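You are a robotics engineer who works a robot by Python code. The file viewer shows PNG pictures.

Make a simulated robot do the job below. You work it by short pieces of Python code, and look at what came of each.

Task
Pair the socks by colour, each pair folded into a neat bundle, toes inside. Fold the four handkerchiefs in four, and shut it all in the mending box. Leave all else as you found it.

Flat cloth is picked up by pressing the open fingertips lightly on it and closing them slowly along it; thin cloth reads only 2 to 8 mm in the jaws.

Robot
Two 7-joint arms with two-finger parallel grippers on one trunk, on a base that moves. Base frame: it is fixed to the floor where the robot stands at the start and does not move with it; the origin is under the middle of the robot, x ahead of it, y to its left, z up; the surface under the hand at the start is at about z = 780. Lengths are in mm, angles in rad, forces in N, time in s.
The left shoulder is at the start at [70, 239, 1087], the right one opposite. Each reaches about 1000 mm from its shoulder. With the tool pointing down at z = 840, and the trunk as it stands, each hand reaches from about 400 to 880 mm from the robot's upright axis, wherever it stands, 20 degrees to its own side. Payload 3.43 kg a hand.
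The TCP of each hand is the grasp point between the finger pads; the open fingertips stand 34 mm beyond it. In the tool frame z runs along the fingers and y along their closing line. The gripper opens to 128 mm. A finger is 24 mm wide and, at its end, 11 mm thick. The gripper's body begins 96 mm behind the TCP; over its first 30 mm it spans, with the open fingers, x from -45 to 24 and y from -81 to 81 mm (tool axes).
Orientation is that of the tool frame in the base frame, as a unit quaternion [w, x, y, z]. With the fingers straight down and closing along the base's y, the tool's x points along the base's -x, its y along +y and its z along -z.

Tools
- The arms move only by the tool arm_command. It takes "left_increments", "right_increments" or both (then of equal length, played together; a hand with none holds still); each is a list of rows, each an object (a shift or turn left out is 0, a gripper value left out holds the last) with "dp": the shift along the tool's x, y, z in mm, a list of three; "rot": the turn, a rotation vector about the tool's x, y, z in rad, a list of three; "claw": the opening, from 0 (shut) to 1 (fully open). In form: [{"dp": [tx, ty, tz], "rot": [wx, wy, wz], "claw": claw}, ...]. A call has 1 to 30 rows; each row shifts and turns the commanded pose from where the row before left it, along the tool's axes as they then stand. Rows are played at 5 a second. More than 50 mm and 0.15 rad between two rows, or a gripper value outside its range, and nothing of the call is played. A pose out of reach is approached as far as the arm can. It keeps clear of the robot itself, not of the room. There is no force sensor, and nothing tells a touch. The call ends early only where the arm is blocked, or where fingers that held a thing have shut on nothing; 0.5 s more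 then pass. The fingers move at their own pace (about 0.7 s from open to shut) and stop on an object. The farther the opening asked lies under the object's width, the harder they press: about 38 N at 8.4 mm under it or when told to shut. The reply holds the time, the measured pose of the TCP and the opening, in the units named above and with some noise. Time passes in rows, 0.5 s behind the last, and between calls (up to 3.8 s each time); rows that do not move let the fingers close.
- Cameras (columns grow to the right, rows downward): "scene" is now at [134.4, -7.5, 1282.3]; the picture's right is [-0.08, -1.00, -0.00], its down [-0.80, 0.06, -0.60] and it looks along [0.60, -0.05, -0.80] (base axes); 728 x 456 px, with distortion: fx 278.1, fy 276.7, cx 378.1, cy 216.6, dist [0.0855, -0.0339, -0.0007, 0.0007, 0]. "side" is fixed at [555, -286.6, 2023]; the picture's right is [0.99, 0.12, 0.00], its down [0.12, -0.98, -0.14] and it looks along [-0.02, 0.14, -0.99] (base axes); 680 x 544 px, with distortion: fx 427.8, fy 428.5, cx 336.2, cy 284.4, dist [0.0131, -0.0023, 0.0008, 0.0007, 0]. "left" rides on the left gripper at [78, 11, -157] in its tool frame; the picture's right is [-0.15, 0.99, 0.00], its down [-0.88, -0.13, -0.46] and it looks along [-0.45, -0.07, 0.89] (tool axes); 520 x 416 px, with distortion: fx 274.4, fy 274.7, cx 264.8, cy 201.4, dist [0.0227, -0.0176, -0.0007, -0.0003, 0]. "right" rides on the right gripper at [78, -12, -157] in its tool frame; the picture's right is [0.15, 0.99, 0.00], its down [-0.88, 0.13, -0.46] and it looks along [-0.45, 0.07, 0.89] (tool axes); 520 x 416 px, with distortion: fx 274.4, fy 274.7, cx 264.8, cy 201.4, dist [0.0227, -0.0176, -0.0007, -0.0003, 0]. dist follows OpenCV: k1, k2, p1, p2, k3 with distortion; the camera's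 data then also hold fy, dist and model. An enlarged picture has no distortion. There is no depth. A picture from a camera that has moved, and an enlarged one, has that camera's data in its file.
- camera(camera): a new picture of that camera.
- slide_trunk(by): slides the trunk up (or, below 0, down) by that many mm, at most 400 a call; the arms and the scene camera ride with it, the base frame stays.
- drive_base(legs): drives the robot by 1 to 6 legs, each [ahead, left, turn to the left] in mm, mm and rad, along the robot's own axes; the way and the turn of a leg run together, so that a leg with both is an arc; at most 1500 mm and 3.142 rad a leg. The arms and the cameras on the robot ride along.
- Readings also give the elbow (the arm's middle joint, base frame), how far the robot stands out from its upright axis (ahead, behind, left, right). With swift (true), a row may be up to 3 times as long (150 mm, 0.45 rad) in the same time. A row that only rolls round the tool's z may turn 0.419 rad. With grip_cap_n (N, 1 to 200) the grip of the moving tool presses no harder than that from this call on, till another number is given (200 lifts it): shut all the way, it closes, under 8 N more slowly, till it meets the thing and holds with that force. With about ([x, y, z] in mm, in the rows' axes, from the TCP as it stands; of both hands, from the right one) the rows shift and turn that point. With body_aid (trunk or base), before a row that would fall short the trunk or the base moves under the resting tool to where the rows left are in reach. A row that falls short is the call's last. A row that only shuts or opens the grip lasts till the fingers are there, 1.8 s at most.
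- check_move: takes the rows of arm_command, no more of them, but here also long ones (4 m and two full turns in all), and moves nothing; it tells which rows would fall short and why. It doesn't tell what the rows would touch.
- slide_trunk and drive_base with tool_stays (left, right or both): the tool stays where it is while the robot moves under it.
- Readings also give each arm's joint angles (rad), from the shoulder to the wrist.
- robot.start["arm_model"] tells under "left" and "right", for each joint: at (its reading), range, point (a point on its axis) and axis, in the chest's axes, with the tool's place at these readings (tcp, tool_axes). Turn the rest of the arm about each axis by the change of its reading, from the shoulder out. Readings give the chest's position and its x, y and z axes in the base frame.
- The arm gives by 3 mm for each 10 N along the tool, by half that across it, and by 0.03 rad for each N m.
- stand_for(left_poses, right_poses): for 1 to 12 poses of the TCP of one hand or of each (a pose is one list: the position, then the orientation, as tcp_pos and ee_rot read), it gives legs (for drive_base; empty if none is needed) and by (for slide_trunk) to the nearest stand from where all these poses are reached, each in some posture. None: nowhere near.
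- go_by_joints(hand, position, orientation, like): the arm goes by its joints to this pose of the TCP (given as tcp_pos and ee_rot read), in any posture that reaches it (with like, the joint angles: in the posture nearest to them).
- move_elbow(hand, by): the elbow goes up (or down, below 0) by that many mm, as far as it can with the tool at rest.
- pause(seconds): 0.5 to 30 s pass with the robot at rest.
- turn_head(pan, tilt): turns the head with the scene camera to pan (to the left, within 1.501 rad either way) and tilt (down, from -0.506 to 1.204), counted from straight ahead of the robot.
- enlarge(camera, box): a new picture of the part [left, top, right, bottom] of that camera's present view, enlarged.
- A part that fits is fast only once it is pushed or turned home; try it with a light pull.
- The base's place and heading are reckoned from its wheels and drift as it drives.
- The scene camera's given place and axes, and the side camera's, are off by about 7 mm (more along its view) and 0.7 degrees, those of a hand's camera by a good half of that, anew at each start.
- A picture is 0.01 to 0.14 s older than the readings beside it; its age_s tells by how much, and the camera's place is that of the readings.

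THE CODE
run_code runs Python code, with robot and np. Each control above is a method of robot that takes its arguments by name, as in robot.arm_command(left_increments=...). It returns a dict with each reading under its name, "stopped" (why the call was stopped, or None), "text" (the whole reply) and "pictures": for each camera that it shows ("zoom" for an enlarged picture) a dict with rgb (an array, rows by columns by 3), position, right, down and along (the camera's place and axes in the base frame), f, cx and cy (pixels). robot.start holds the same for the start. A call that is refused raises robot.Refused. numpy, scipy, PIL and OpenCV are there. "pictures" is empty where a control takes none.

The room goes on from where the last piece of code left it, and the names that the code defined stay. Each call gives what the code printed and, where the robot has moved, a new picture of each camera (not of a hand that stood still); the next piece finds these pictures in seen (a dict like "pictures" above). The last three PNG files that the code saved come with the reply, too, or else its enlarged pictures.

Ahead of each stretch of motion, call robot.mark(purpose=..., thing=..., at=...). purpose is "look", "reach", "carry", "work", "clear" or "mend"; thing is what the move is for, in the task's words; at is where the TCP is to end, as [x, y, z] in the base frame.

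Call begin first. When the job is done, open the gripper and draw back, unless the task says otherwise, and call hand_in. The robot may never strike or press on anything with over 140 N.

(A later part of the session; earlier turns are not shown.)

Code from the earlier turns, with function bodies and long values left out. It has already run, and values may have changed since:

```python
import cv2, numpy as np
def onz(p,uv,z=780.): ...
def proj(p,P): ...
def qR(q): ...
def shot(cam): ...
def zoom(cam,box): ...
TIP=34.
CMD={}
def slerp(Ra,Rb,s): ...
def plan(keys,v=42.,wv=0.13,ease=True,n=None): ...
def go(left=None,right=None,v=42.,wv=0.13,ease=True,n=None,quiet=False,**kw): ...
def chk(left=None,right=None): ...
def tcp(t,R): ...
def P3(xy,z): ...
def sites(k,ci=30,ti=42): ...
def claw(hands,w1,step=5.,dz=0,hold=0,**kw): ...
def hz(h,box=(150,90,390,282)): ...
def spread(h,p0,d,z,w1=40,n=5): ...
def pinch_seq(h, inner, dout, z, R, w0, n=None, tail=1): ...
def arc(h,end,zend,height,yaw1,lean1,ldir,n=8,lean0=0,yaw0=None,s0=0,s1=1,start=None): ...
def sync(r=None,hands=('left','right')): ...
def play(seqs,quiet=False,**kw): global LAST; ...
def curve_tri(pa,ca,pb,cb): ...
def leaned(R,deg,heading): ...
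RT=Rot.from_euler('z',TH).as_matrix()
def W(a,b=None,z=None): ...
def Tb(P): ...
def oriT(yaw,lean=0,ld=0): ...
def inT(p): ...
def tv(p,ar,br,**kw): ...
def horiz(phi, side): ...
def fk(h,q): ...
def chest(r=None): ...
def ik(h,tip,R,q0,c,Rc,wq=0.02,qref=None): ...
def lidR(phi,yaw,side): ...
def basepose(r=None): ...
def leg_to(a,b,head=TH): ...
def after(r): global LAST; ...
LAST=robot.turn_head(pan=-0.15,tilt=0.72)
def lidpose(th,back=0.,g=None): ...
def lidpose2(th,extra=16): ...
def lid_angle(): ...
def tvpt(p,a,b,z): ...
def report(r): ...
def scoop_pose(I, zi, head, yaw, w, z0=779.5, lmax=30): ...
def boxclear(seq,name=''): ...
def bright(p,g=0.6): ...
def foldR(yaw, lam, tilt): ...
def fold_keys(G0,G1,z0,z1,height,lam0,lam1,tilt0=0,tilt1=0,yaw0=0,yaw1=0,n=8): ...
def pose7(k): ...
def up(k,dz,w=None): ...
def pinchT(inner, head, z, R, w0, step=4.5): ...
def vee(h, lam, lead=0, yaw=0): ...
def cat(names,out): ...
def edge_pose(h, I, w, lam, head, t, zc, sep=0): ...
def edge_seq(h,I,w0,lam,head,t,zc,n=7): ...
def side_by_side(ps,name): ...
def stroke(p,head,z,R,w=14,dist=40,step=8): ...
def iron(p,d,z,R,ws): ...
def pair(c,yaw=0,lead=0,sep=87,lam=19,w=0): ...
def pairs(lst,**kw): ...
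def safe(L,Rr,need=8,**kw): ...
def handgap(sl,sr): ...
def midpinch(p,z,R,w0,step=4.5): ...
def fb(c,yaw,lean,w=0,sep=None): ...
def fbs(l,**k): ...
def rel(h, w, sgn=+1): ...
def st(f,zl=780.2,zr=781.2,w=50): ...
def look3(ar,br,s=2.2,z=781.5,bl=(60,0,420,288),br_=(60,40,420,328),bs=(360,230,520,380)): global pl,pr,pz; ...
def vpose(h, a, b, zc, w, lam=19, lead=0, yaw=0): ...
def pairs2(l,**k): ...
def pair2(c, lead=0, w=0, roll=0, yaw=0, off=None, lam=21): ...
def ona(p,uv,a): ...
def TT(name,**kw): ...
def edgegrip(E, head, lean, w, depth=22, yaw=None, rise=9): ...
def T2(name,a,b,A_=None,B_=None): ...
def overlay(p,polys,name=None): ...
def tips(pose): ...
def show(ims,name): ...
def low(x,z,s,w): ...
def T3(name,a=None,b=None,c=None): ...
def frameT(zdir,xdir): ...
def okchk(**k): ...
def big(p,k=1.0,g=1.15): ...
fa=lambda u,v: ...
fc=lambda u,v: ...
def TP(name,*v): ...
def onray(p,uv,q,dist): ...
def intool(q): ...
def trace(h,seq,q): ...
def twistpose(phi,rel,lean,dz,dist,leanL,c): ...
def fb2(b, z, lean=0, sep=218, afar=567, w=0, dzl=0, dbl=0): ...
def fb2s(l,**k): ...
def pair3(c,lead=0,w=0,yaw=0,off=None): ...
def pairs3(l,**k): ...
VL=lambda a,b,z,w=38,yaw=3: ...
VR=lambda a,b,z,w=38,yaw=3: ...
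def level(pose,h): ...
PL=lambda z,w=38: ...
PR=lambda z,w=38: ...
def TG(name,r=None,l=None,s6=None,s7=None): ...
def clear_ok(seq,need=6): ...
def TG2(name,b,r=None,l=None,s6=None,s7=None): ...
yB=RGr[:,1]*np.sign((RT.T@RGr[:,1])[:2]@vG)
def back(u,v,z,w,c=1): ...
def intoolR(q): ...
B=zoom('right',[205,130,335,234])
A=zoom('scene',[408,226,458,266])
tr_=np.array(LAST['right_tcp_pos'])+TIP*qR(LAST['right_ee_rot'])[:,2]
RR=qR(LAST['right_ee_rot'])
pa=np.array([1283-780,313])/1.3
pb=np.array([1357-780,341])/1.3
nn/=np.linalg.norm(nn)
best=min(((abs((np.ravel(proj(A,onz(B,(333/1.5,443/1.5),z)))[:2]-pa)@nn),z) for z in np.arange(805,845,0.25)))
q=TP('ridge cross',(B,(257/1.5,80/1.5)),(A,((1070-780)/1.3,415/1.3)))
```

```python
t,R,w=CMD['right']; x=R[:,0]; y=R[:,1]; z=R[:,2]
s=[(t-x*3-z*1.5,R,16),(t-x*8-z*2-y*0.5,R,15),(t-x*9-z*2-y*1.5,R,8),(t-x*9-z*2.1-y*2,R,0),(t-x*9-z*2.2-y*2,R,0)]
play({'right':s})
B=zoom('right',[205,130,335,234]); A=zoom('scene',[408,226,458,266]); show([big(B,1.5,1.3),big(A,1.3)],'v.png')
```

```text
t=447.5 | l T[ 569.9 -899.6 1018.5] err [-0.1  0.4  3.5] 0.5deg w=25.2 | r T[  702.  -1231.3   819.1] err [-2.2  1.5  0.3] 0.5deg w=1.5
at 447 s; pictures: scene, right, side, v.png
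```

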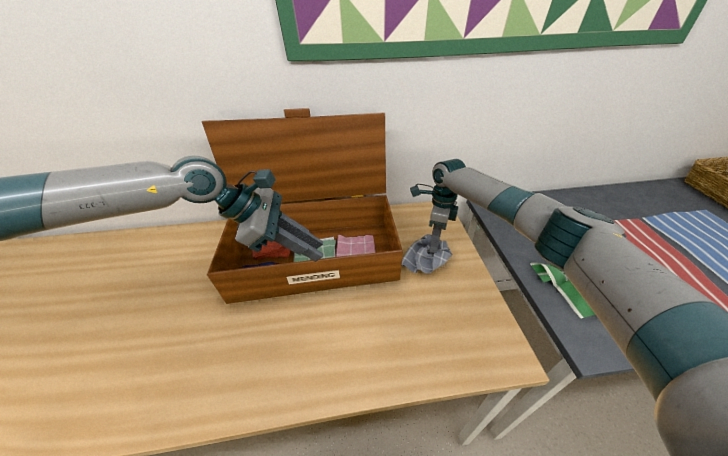

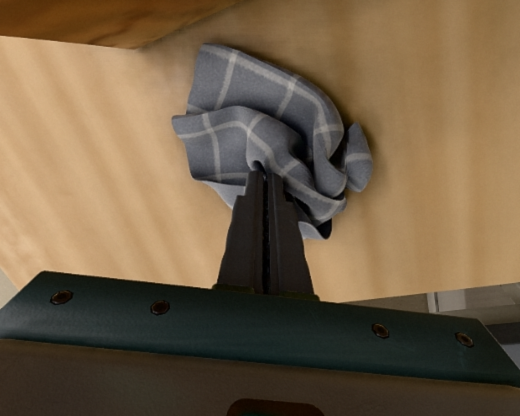

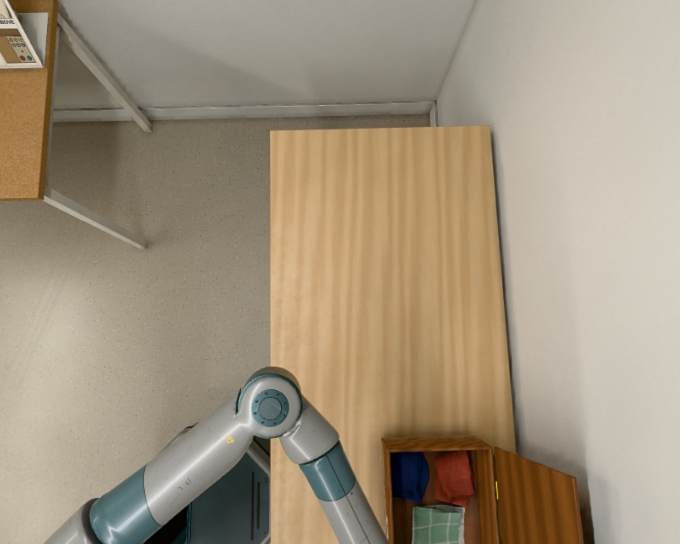

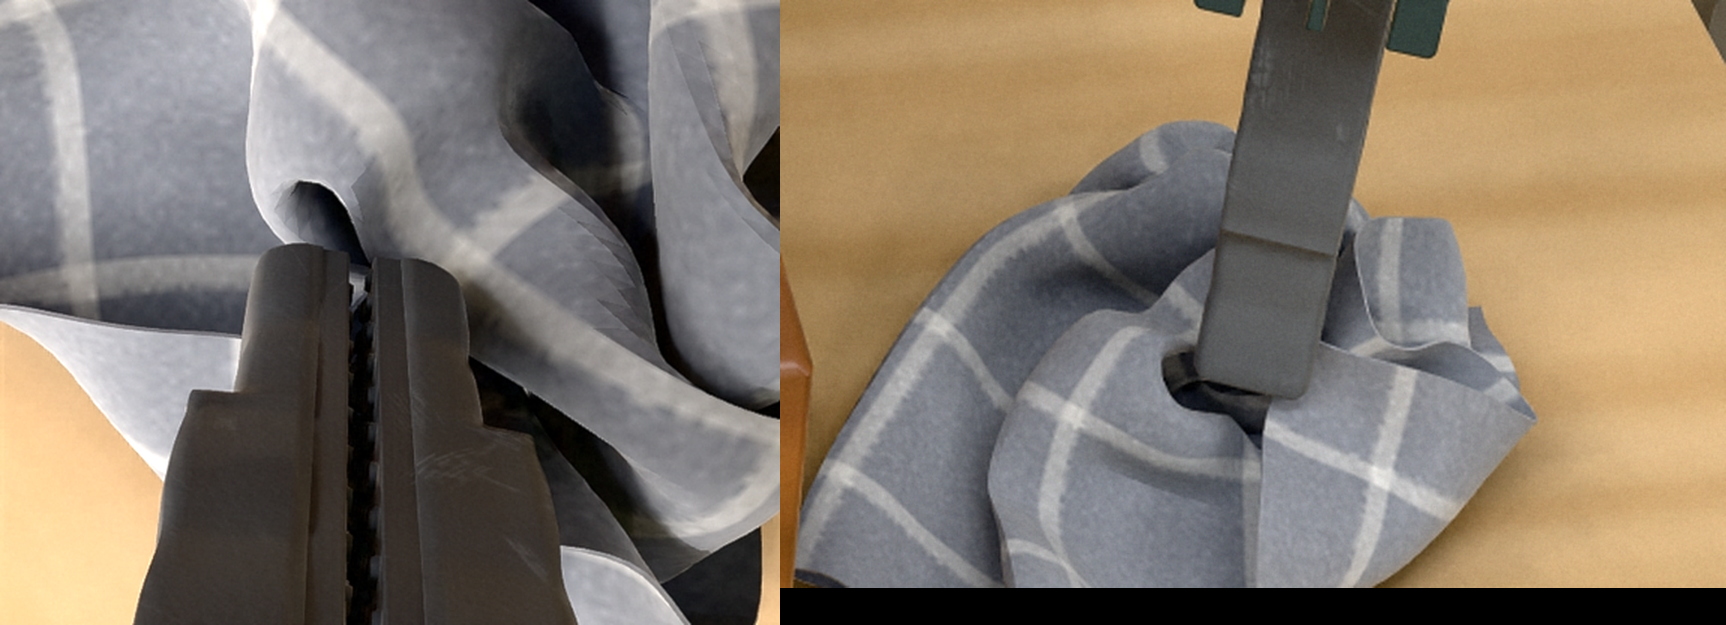

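```python
t,R,w=CMD['right']
Rq=[(t+[0,0,50],R,0),(W(680,-1260,990),oriT(-105,8,130),0),(W(590,-1250,1110),oriT(-85,14,115),0),(W(505,-1170,1150),oriT(-62,22,110),0)]
s=plan({'right':Rq},v=36); handgap([CMD['left']]*len(s['right']),s['right'])
if clear_ok(s['right']) and okchk(right=s['right']):
    robot.mark(purpose="work",thing="grey handkerchief",at=[float(x) for x in tcp(Rq[-1][0],Rq[-1][1])])
    play(s); print(np.round(LAST['right_joint angles'],2))
```

```text
hand gap 276
clearance to box 96, body over table 171
every row is in reach
t=451.8 | l T[ 569.7 -899.6 1018.3] err [-0.3  0.4  3.3] 0.5deg w=25.2 | r T[  504.  -1169.3  1150.4] err [-1.   0.7  0.4] 0.4deg w=1.5 
[ 1.5  0.9 -1.1  1.9  1.9 -1.7  2.2]
at 452 s; pictures: scene, right, side
```

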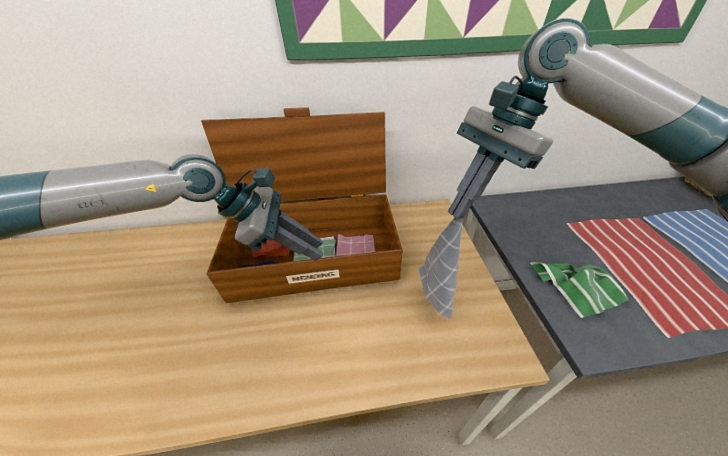

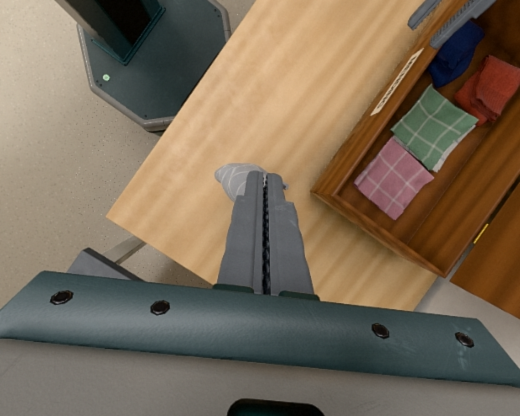

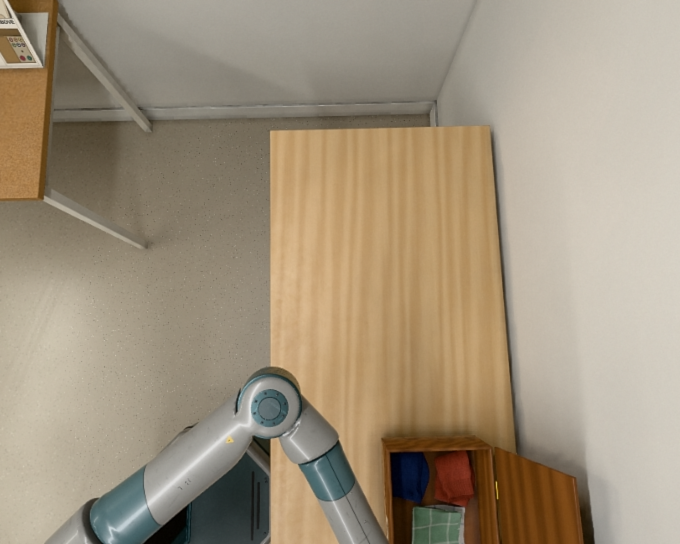

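```python
Lf=shot('left'); A=zoom('scene',[400,208,485,325]); B=zoom('right',[200,140,310,228]); show([big(A,1.4),big(B,1.2,1.0)],'v.png'); big(Lf).save('w.png')
A2=zoom('scene',[405,255,470,322]); A3=zoom('scene',[420,208,480,265]); show([big(A2,1.2),big(A3,1.2)],'a.png')
```

```text
at 456 s; pictures: v.png, w.png, a.png
```

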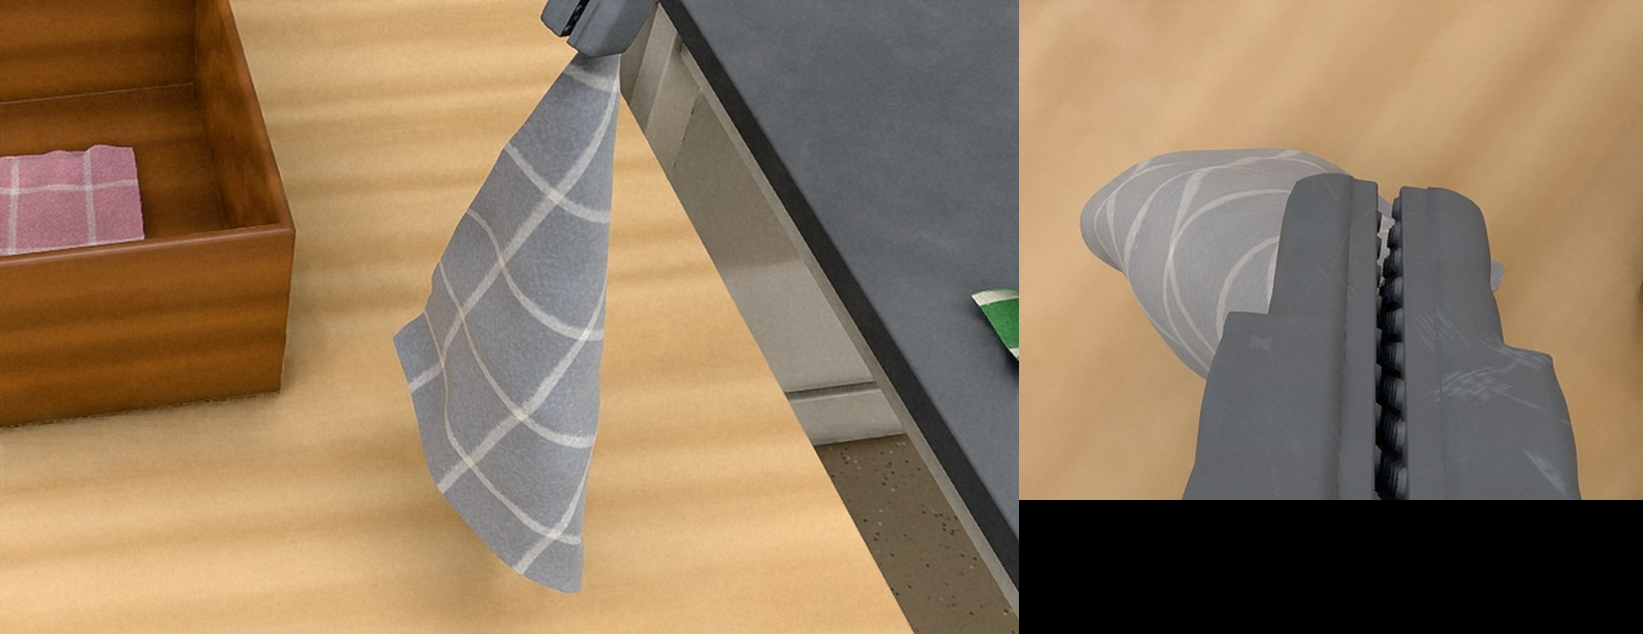

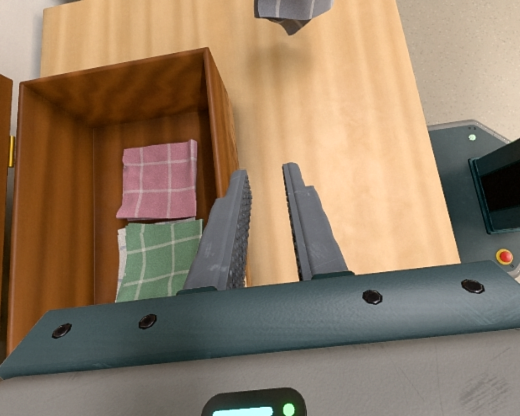

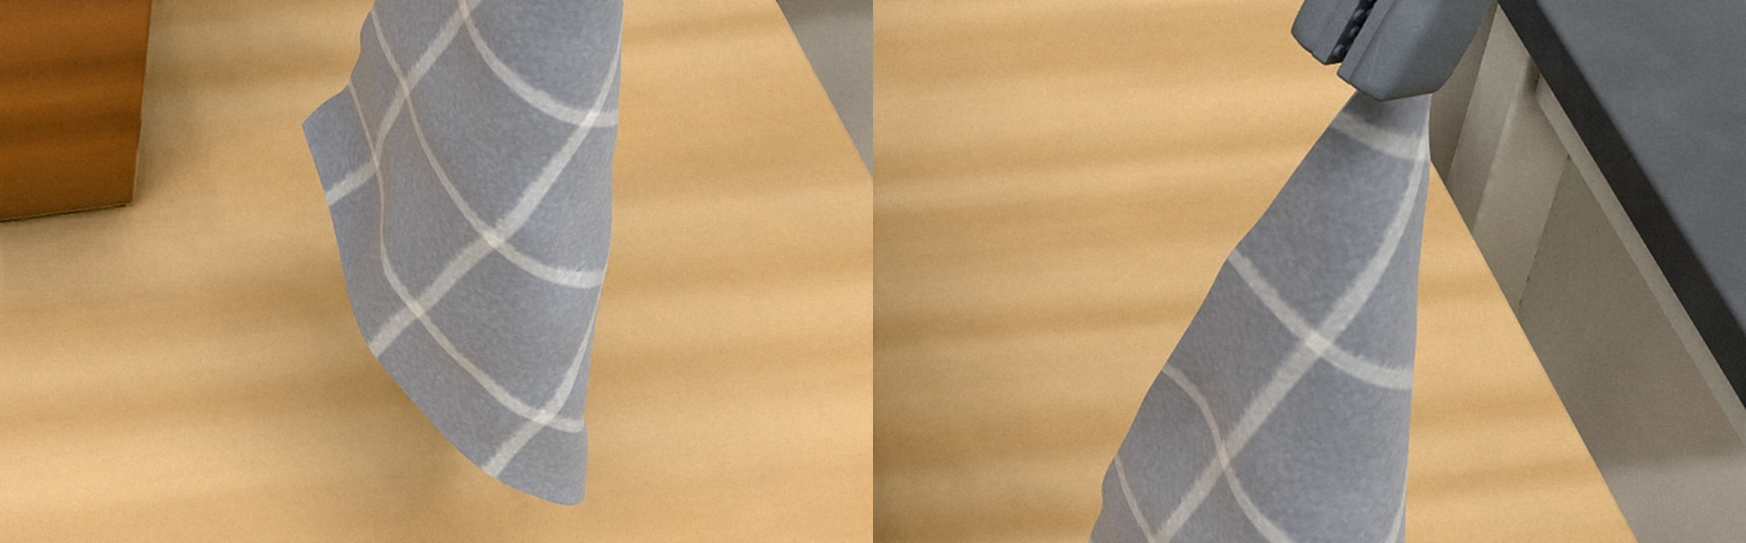

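```python
import inspect
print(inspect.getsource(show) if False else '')
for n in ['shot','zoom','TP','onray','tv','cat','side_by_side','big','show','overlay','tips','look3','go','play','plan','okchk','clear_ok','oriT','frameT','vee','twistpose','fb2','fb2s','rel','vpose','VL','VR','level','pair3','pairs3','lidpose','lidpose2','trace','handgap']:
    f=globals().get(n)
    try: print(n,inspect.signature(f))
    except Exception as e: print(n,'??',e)
print({h:(np.round(Tb(CMD[h][0]),1),CMD[h][2]) for h in CMD})
S=shot('scene');Sd=shot('side');Lc=shot('left');Rc=shot('right')
```

```text
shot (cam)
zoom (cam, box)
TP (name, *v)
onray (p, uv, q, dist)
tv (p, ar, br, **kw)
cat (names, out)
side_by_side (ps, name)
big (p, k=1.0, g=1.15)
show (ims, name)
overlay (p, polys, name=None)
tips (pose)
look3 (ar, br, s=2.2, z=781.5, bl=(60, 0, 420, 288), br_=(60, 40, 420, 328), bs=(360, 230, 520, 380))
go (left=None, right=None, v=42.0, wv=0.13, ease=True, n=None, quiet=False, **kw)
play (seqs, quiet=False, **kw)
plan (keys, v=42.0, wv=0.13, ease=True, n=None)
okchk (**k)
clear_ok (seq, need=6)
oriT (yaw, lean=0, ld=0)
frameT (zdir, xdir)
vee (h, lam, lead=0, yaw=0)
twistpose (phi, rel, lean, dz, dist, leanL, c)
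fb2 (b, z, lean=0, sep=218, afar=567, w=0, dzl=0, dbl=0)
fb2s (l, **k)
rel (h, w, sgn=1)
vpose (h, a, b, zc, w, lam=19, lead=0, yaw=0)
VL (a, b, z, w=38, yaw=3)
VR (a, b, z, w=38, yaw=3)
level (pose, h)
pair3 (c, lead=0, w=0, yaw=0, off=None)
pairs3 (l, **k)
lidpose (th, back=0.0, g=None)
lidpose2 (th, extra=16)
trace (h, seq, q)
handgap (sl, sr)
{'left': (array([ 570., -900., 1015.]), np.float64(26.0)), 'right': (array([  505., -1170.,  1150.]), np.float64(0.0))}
at 456 s; pictures: none, as the robot has not moved
```

```python
from PIL import Image
Image.fromarray(S['rgb']).resize((1456,912),Image.LANCZOS).save('s.png')
Image.fromarray(Sd['rgb']).resize((1360,1088),Image.LANCZOS).save('sd.png')
show([big(Lc,1.6),big(Rc,1.6)],'lr.png')
```

```text
at 456 s; pictures: s.png, sd.png, lr.png
```

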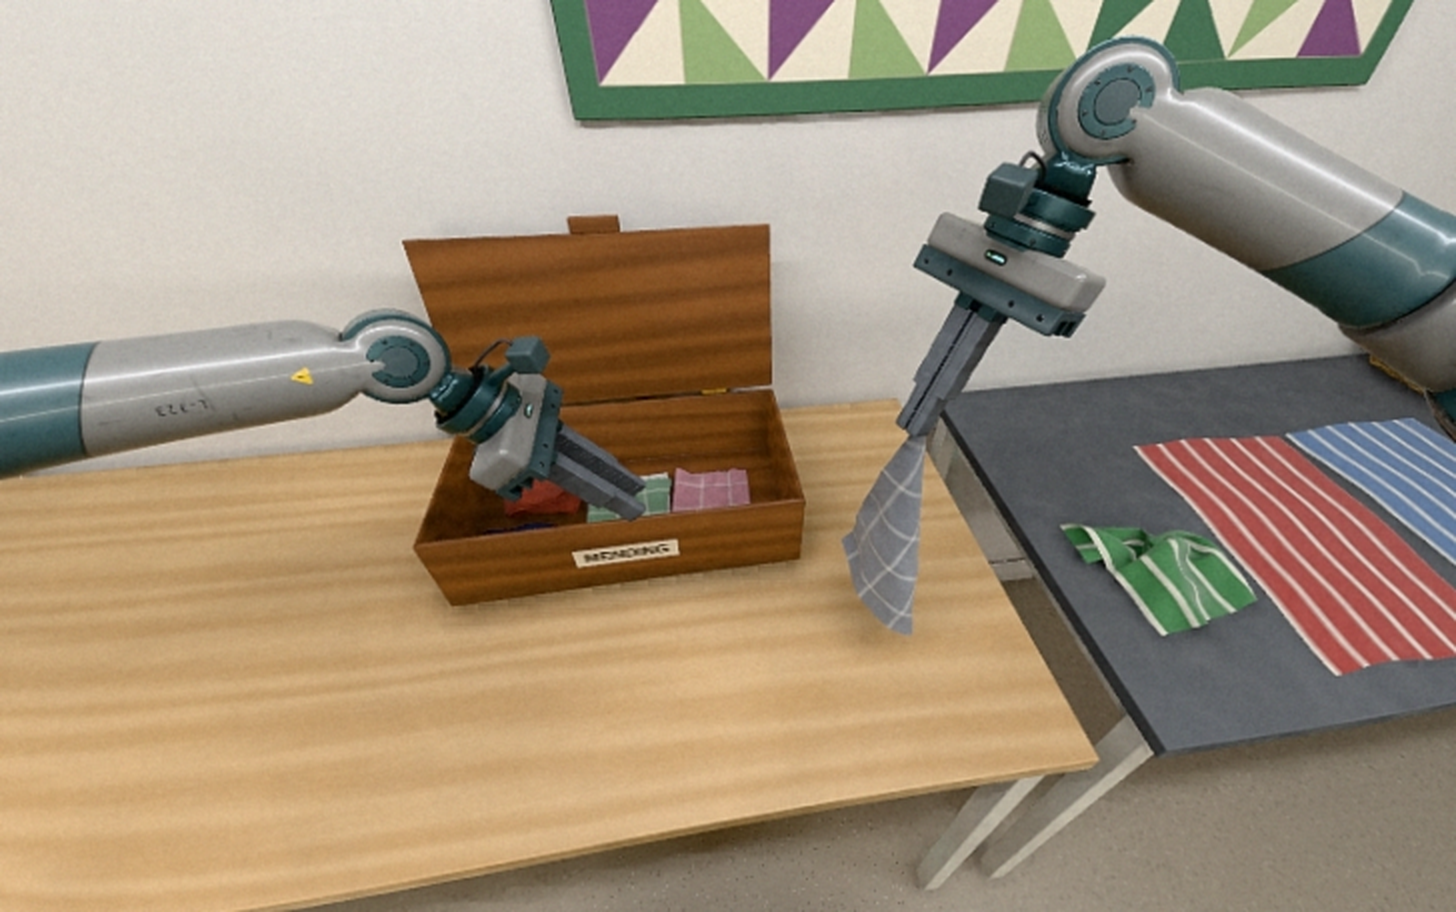

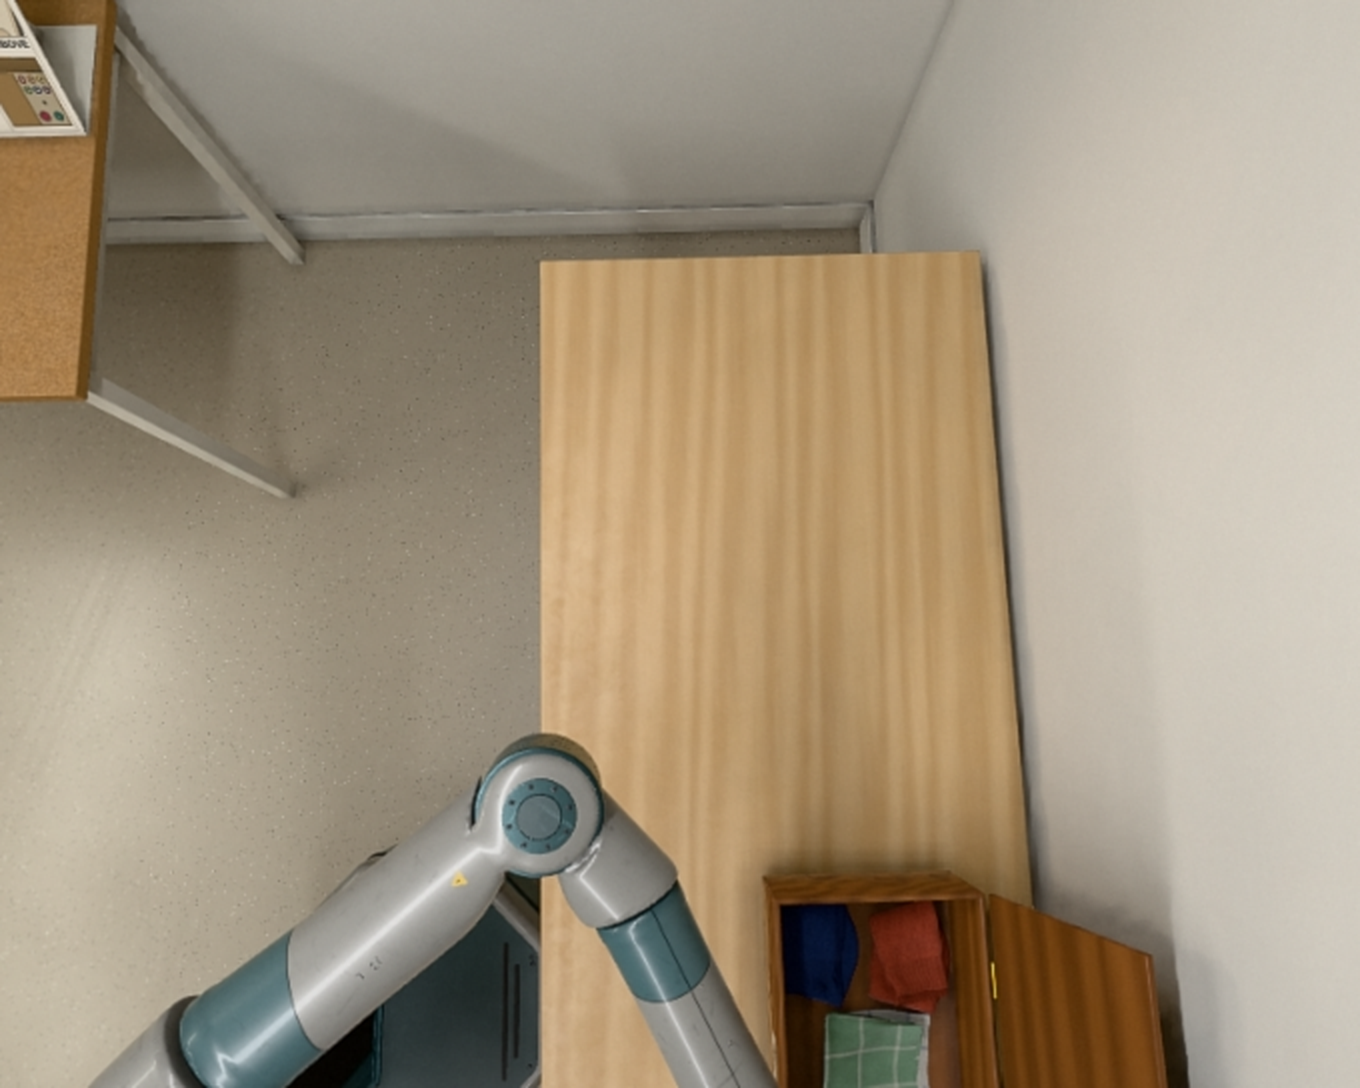

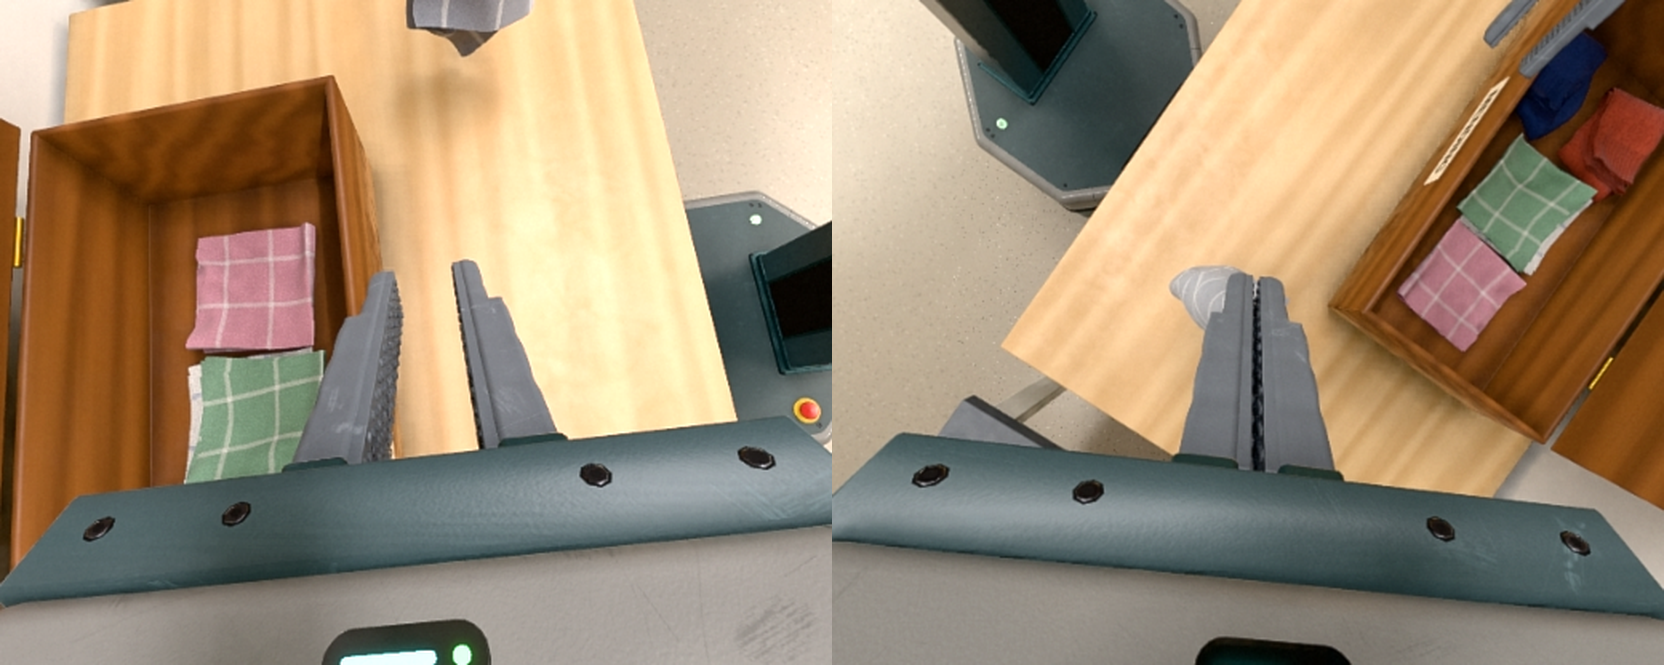

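```python
A1=zoom('scene',[400,205,485,325]);A2=zoom('scene',[405,255,470,322]);L1=zoom('left',[240,0,345,50]);R1=zoom('right',[200,150,290,220])
show([big(A1,1.4),big(A2,1.2)],'a.png');show([big(L1,1.4),big(R1,1.2)],'b.png')
print(A1['rgb'].shape,A2['rgb'].shape,L1['rgb'].shape,R1['rgb'].shape)
```

```text
(453, 728, 3) (453, 728, 3) (417, 520, 3) (417, 520, 3)
at 456 s; pictures: a.png, b.png
```

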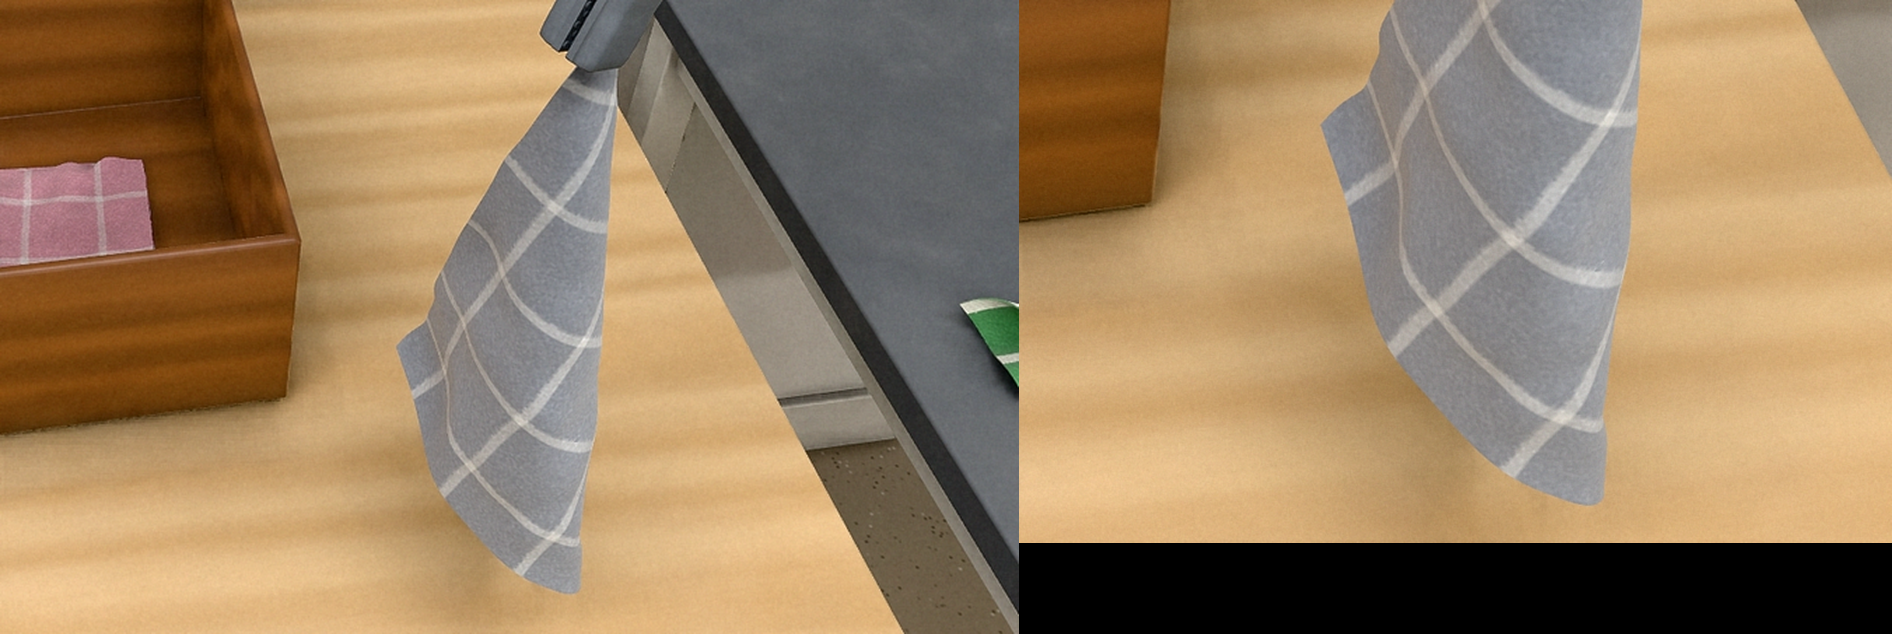

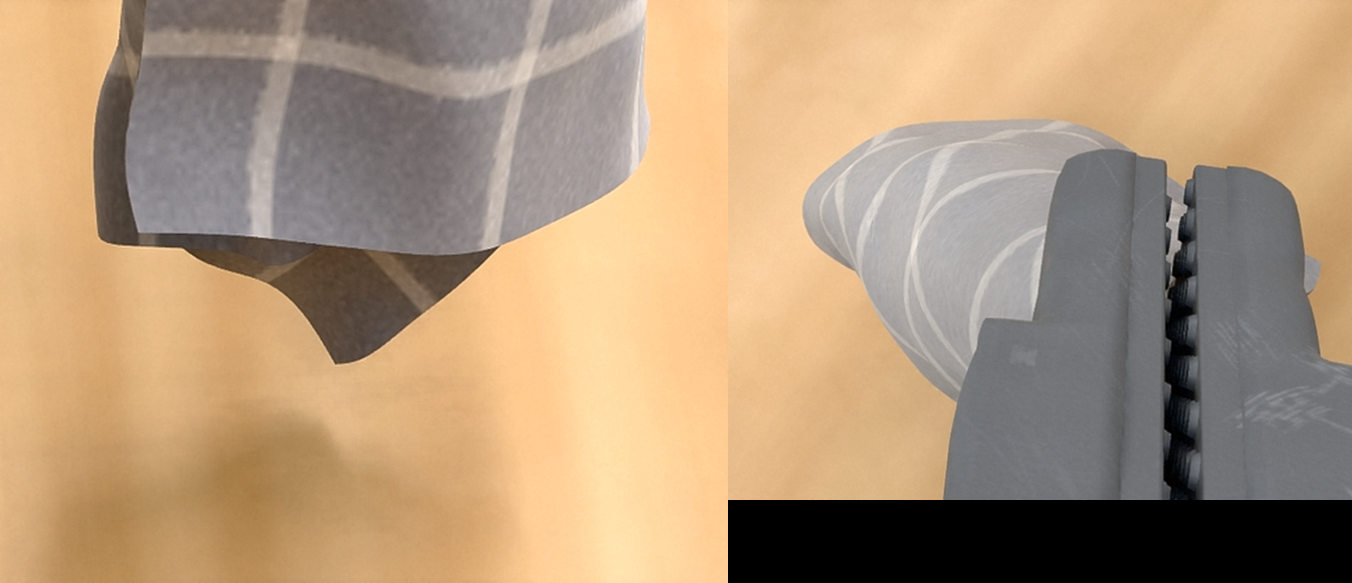

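```python
a2=lambda x,y:((x-1019)/1.2,y/1.2); l1=lambda x,y:(x/1.4,y/1.4); r1=lambda x,y:((x-728)/1.2,y/1.2)
C1=TP('corner',(A2,a2(1322,124)),(L1,l1(141,232)))
TP('corner3',(A2,a2(1322,124)),(L1,l1(141,232)),(R1,r1(1318,290)))
s1=TP('s1',(A2,a2(1348,203)),(L1,l1(263,234)))
s2=TP('s2',(A2,a2(1394,355)),(L1,l1(493,246)))
s3=TP('s3',(A2,a2(1510,475)),(L1,l1(635,172)))
e1=TP('e1',(A2,a2(1368,87)),(L1,l1(143,42)))
x1=TP('x1',(A2,a2(1396,168)),(L1,l1(283,47)))
x2=TP('x2',(A2,a2(1430,306)),(L1,l1(523,70)))
G=Tb(tcp('right')[0]) if False else None
print(C1,s1,e1)
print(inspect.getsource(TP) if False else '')
print(LAST.keys() if hasattr(LAST,'keys') else type(LAST))
```

```text
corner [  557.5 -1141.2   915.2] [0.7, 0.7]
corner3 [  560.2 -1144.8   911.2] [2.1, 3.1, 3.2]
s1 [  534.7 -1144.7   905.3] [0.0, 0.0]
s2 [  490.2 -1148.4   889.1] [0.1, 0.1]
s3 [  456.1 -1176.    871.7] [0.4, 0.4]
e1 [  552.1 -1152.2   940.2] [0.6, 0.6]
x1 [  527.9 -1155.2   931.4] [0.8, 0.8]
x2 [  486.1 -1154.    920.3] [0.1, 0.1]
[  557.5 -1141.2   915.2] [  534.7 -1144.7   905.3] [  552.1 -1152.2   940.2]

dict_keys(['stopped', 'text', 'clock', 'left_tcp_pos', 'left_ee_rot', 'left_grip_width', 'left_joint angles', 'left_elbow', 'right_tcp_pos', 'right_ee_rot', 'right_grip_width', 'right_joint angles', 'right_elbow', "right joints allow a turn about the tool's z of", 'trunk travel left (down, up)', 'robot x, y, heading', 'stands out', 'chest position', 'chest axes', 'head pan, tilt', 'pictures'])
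at 456 s; pictures: none, as the robot has not moved
```

```python
import dis
G0=W(504,-1169,1150)
def rayT(p,uv):
    d=np.array(p['along'])+np.array(p['right'])*(uv[0]-p['cx'])/p['f']+np.array(p['down'])*(uv[1]-p['cy'])/p['f']
    return np.array(p['position']),d/np.linalg.norm(d)
o,d=rayT(L1,l1(100,241))
for s in range(420,560,15):
    P=o+d*s; print(s,np.round(Tb(P),0),round(np.linalg.norm(P-G0),1), np.round(proj(R1,P),0), np.round(proj(A2,P),0))
print(np.round(Tb(o),0))
o,d=rayT(L1,l1(337,363))
for s in range(460,620,20):
    P=o+d*s; print(s,np.round(Tb(P),0),round(np.linalg.norm(P-G0),1), np.round(proj(A2,P),0))
print('A in R1',proj(R1,W(*C1)), r1(1318,290))
for k in ['left_joint angles','right_joint angles','chest position','left_elbow','right_elbow']: print(k,LAST[k])
```

```text
420 [  565. -1141.   915.] 244.8 [513. 228.] [245.  91.]
435 [  565. -1151.   904.] 254.2 [486. 257.] [269. 104.]
450 [  565. -1162.   893.] 264.1 [460. 284.] [292. 118.]
465 [  566. -1172.   883.] 274.5 [435. 310.] [314. 130.]
480 [  566. -1183.   872.] 285.3 [411. 335.] [336. 143.]
495 [  566. -1193.   861.] 296.5 [388. 359.] [357. 155.]
510 [  566. -1204.   850.] 308.0 [366. 381.] [378. 167.]
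525 [  567. -1214.   840.] 319.7 [345. 403.] [399. 179.]
540 [  567. -1225.   829.] 331.8 [325. 424.] [419. 191.]
555 [  567. -1235.   818.] 344.1 [306. 444.] [439. 202.]
[ 557. -846. 1214.]
460 [  521. -1147.   868.] 283.3 [279. 257.]
480 [  519. -1160.   853.] 297.6 [309. 278.]
500 [  518. -1173.   838.] 312.4 [337. 298.]
520 [  516. -1186.   823.] 327.8 [365. 318.]
540 [  515. -1199.   808.] 343.7 [392. 338.]
560 [  513. -1212.   793.] 360.0 [419. 357.]
580 [  511. -1226.   778.] 376.6 [445. 375.]
600 [  510. -1239.   763.] 393.6 [470. 393.]
A in R1 [492.1 215.2] (491.6666666666667, 241.66666666666669)
left_joint angles [1.571, 0.759, -1.728, 1.878, -1.269, 0.836, -0.604]
right_joint angles [1.471, 0.892, -1.112, 1.913, 1.948, -1.7, 2.168]
chest position [128.7, -944.6, 1290.5]
left_elbow [453.0, -384.0, 1286.0]
right_elbow [557.0, -1445.0, 1276.0]
at 456 s; pictures: none, as the robot has not moved
```

```python
L2=zoom('left',[245,0,290,36]);R2=zoom('right',[262,165,300,200]);A3=zoom('scene',[410,245,450,295])
def enh(p,k,lo=20,hi=220):
    im=np.clip((p['rgb'].astype(float)-lo)/(hi-lo),0,1)**0.8*255
    return Image.fromarray(im.astype(np.uint8)).resize((int(im.shape[1]*k),int(im.shape[0]*k)),Image.LANCZOS)
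show([big(L2,1.7),big(R2,1.7)],'a.png');show([big(A3,1.8)],'b.png')
```

```text
at 456 s; pictures: a.png, b.png
```

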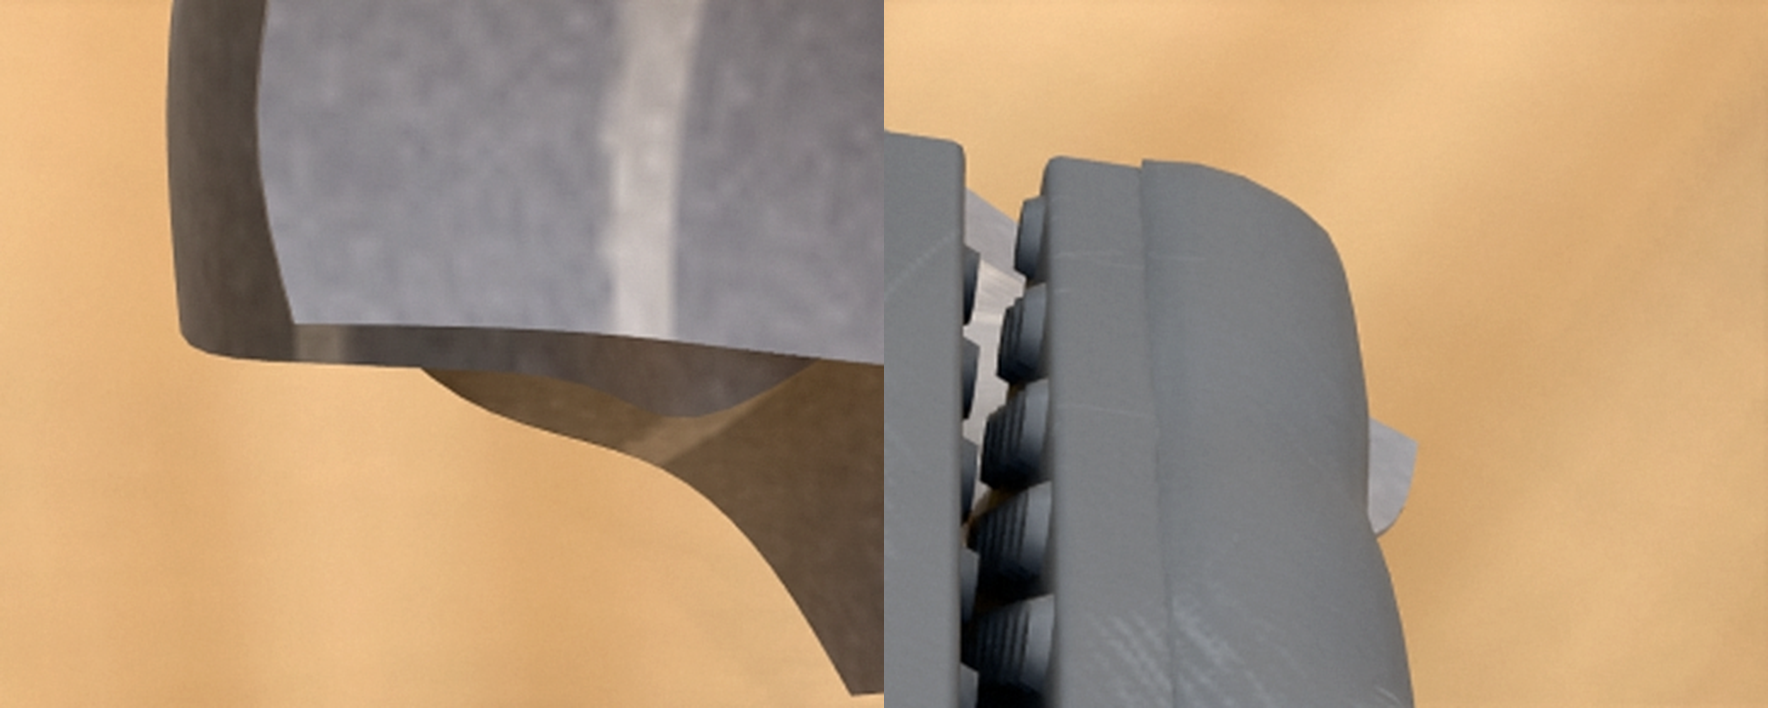

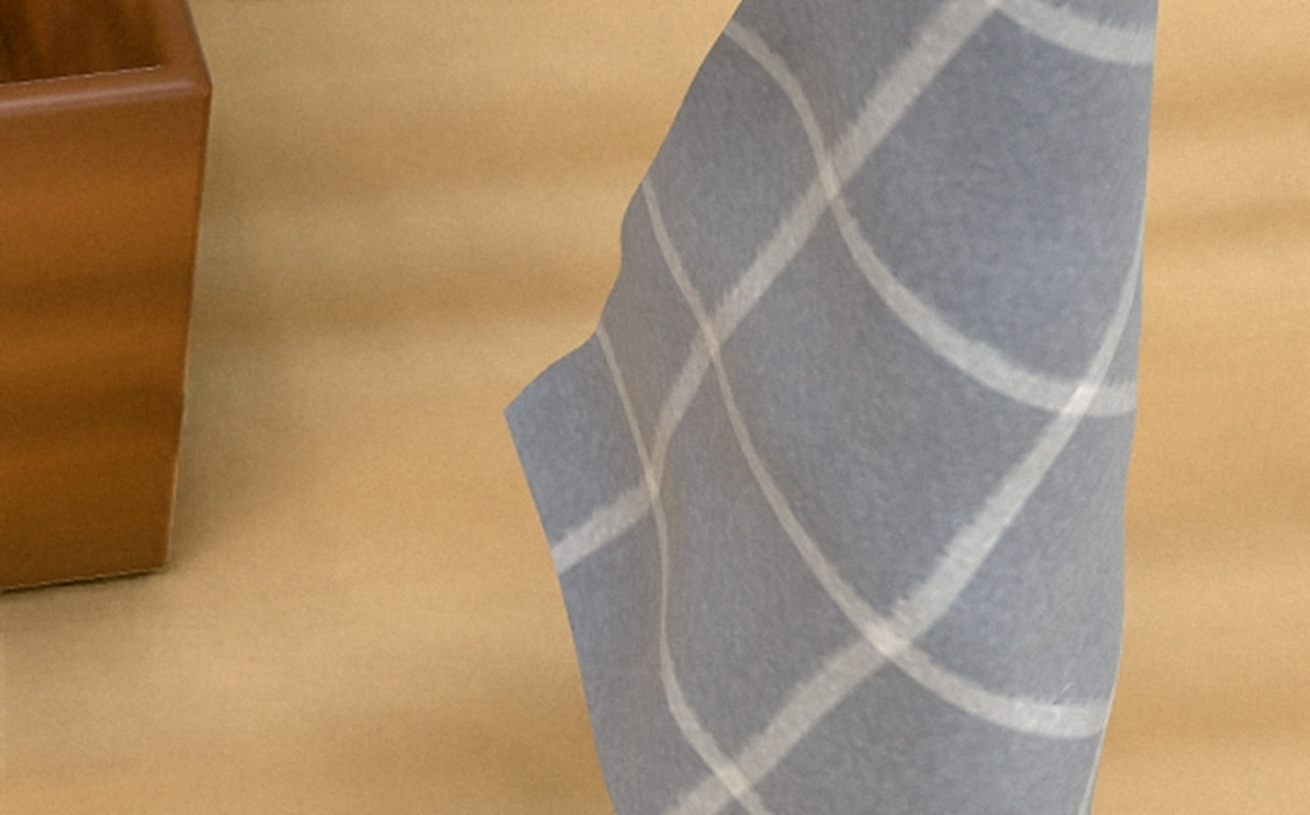

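```python
from scipy.spatial.transform import Rotation as Rot
nz=lambda v:np.array(v,float)/np.linalg.norm(v)
Rz=lambda d:Rot.from_euler('z',d,degrees=True).as_matrix()
u1=nz(e1-C1);u2=nz(s1-C1);n=nz(np.cross(u2,u1));print(u1,u2,n,np.degrees(np.arccos(u1@u2)))
D=85;G0T=np.array([504,-1169,1150.]);G1=np.array([475,-1160,1160.])
Cn=G1+Rz(D)@(C1-G0T);U1=Rz(D)@u1;U2=Rz(D)@u2;N=Rz(D)@n
zd=nz(np.cos(np.radians(10))*U2-np.sin(np.radians(10))*U1);print('C',Cn,'z',zd,np.degrees(np.arctan2(zd[1],zd[0])),np.degrees(np.arcsin(-zd[2])))
xd=nz(0.5*U1+0.5*np.array([0,0,1]))
RL=frameT(zd,xd)
pl=(W(*(Cn-65*zd+np.array([-4,0,3]))),RL,22)
pr=(W(*G1),oriT(-62+D,22,110+D),0)
print(np.round(Tb(pl[0])),np.round(RT.T@RL,2))
prm=(W(*((G0T+G1)/2+[0,0,4])),oriT(-62+D/2,22,110+D/2),0)
print(okchk(left=[pl],right=[prm,pr]))
import types
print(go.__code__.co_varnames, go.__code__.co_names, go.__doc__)
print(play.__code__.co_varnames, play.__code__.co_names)
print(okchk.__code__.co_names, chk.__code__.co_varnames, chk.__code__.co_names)
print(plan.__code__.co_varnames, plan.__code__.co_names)
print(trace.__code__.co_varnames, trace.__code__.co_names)
```

```text
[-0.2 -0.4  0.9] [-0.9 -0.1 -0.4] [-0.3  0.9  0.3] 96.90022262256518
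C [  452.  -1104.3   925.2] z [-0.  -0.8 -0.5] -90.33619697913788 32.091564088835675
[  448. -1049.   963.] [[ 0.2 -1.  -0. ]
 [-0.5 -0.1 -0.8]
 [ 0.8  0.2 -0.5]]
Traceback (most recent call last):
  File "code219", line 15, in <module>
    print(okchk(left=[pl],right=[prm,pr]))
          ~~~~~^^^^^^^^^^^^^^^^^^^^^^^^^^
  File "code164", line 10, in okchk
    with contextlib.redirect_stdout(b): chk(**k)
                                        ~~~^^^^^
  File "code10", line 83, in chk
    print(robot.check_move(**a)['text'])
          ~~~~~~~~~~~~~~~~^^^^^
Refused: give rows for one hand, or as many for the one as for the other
at 456 s; pictures: none, as the robot has not moved
```

```python
plm=((CMD['left'][0]+pl[0])/2+W(0,0,0)*0,slerp(CMD['left'][1],RL,0.5),24)
ok=okchk(left=[plm,pl],right=[prm,pr]);print(ok)
if ok:
    robot.mark(purpose='reach',thing='grey handkerchief',at=list(map(float,pl[0])))
    go(left=[plm,pl],right=[prm,pr],n=18)
    print(LAST['left_joint angles'],LAST['right_joint angles'])
```

```text
every row is in reach
True
t=460.3 | l T[  448.6 -1048.6   965.3] err [0.3 0.6 2.6] 0.5deg w=22.3 | r T[  474.4 -1159.9  1161. ] err [-0.6  0.1  1. ] 0.3deg w=1.5 
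[1.276, 0.63, -1.754, 2.115, -1.937, 0.391, 0.169] [1.908, 0.635, -1.726, 1.799, 2.142, -1.801, 0.759]
at 460 s; pictures: scene, right, left, side
```

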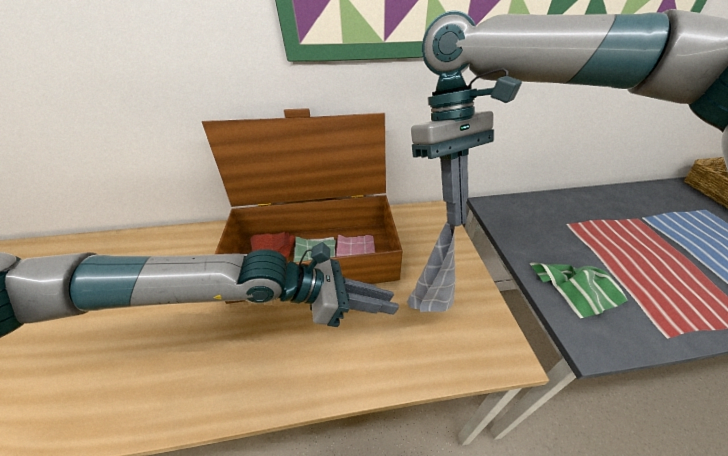

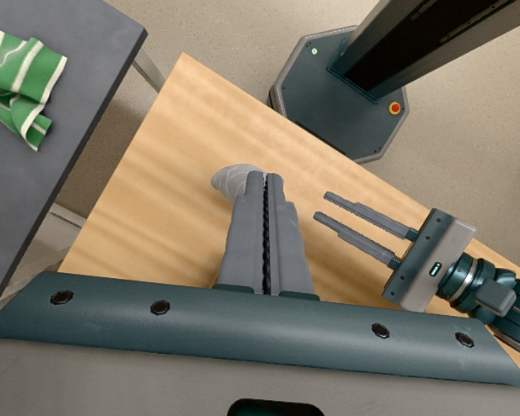

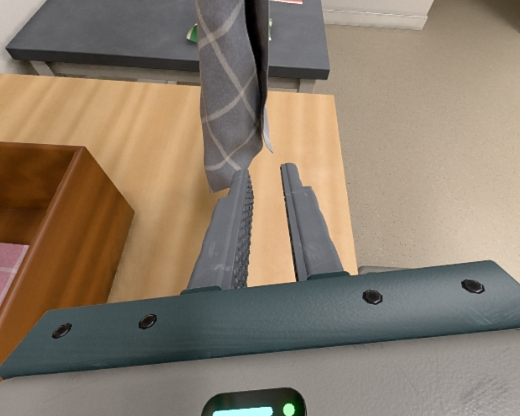

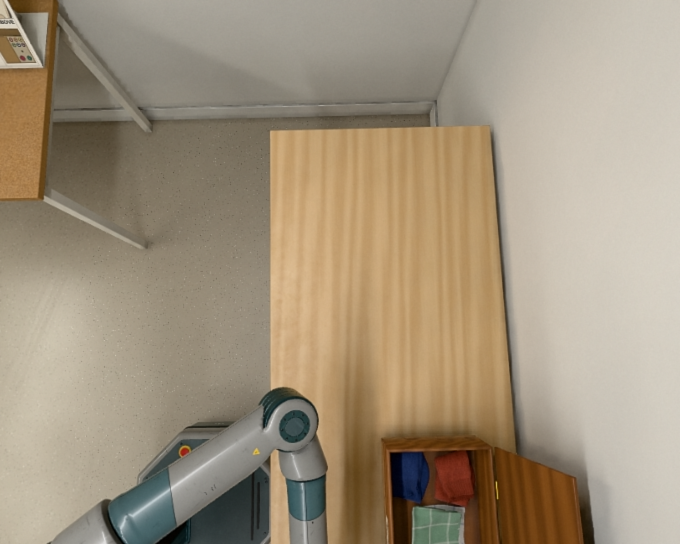

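```python
L1=zoom('left',[170,20,340,200]);A1=zoom('scene',[385,255,465,325]);L2=zoom('left',[225,90,305,170])
show([big(L1,1.7),big(L2,1.7)],'a.png');show([big(A1,1.8)],'b.png')
```

```text
at 462 s; pictures: a.png, b.png
```

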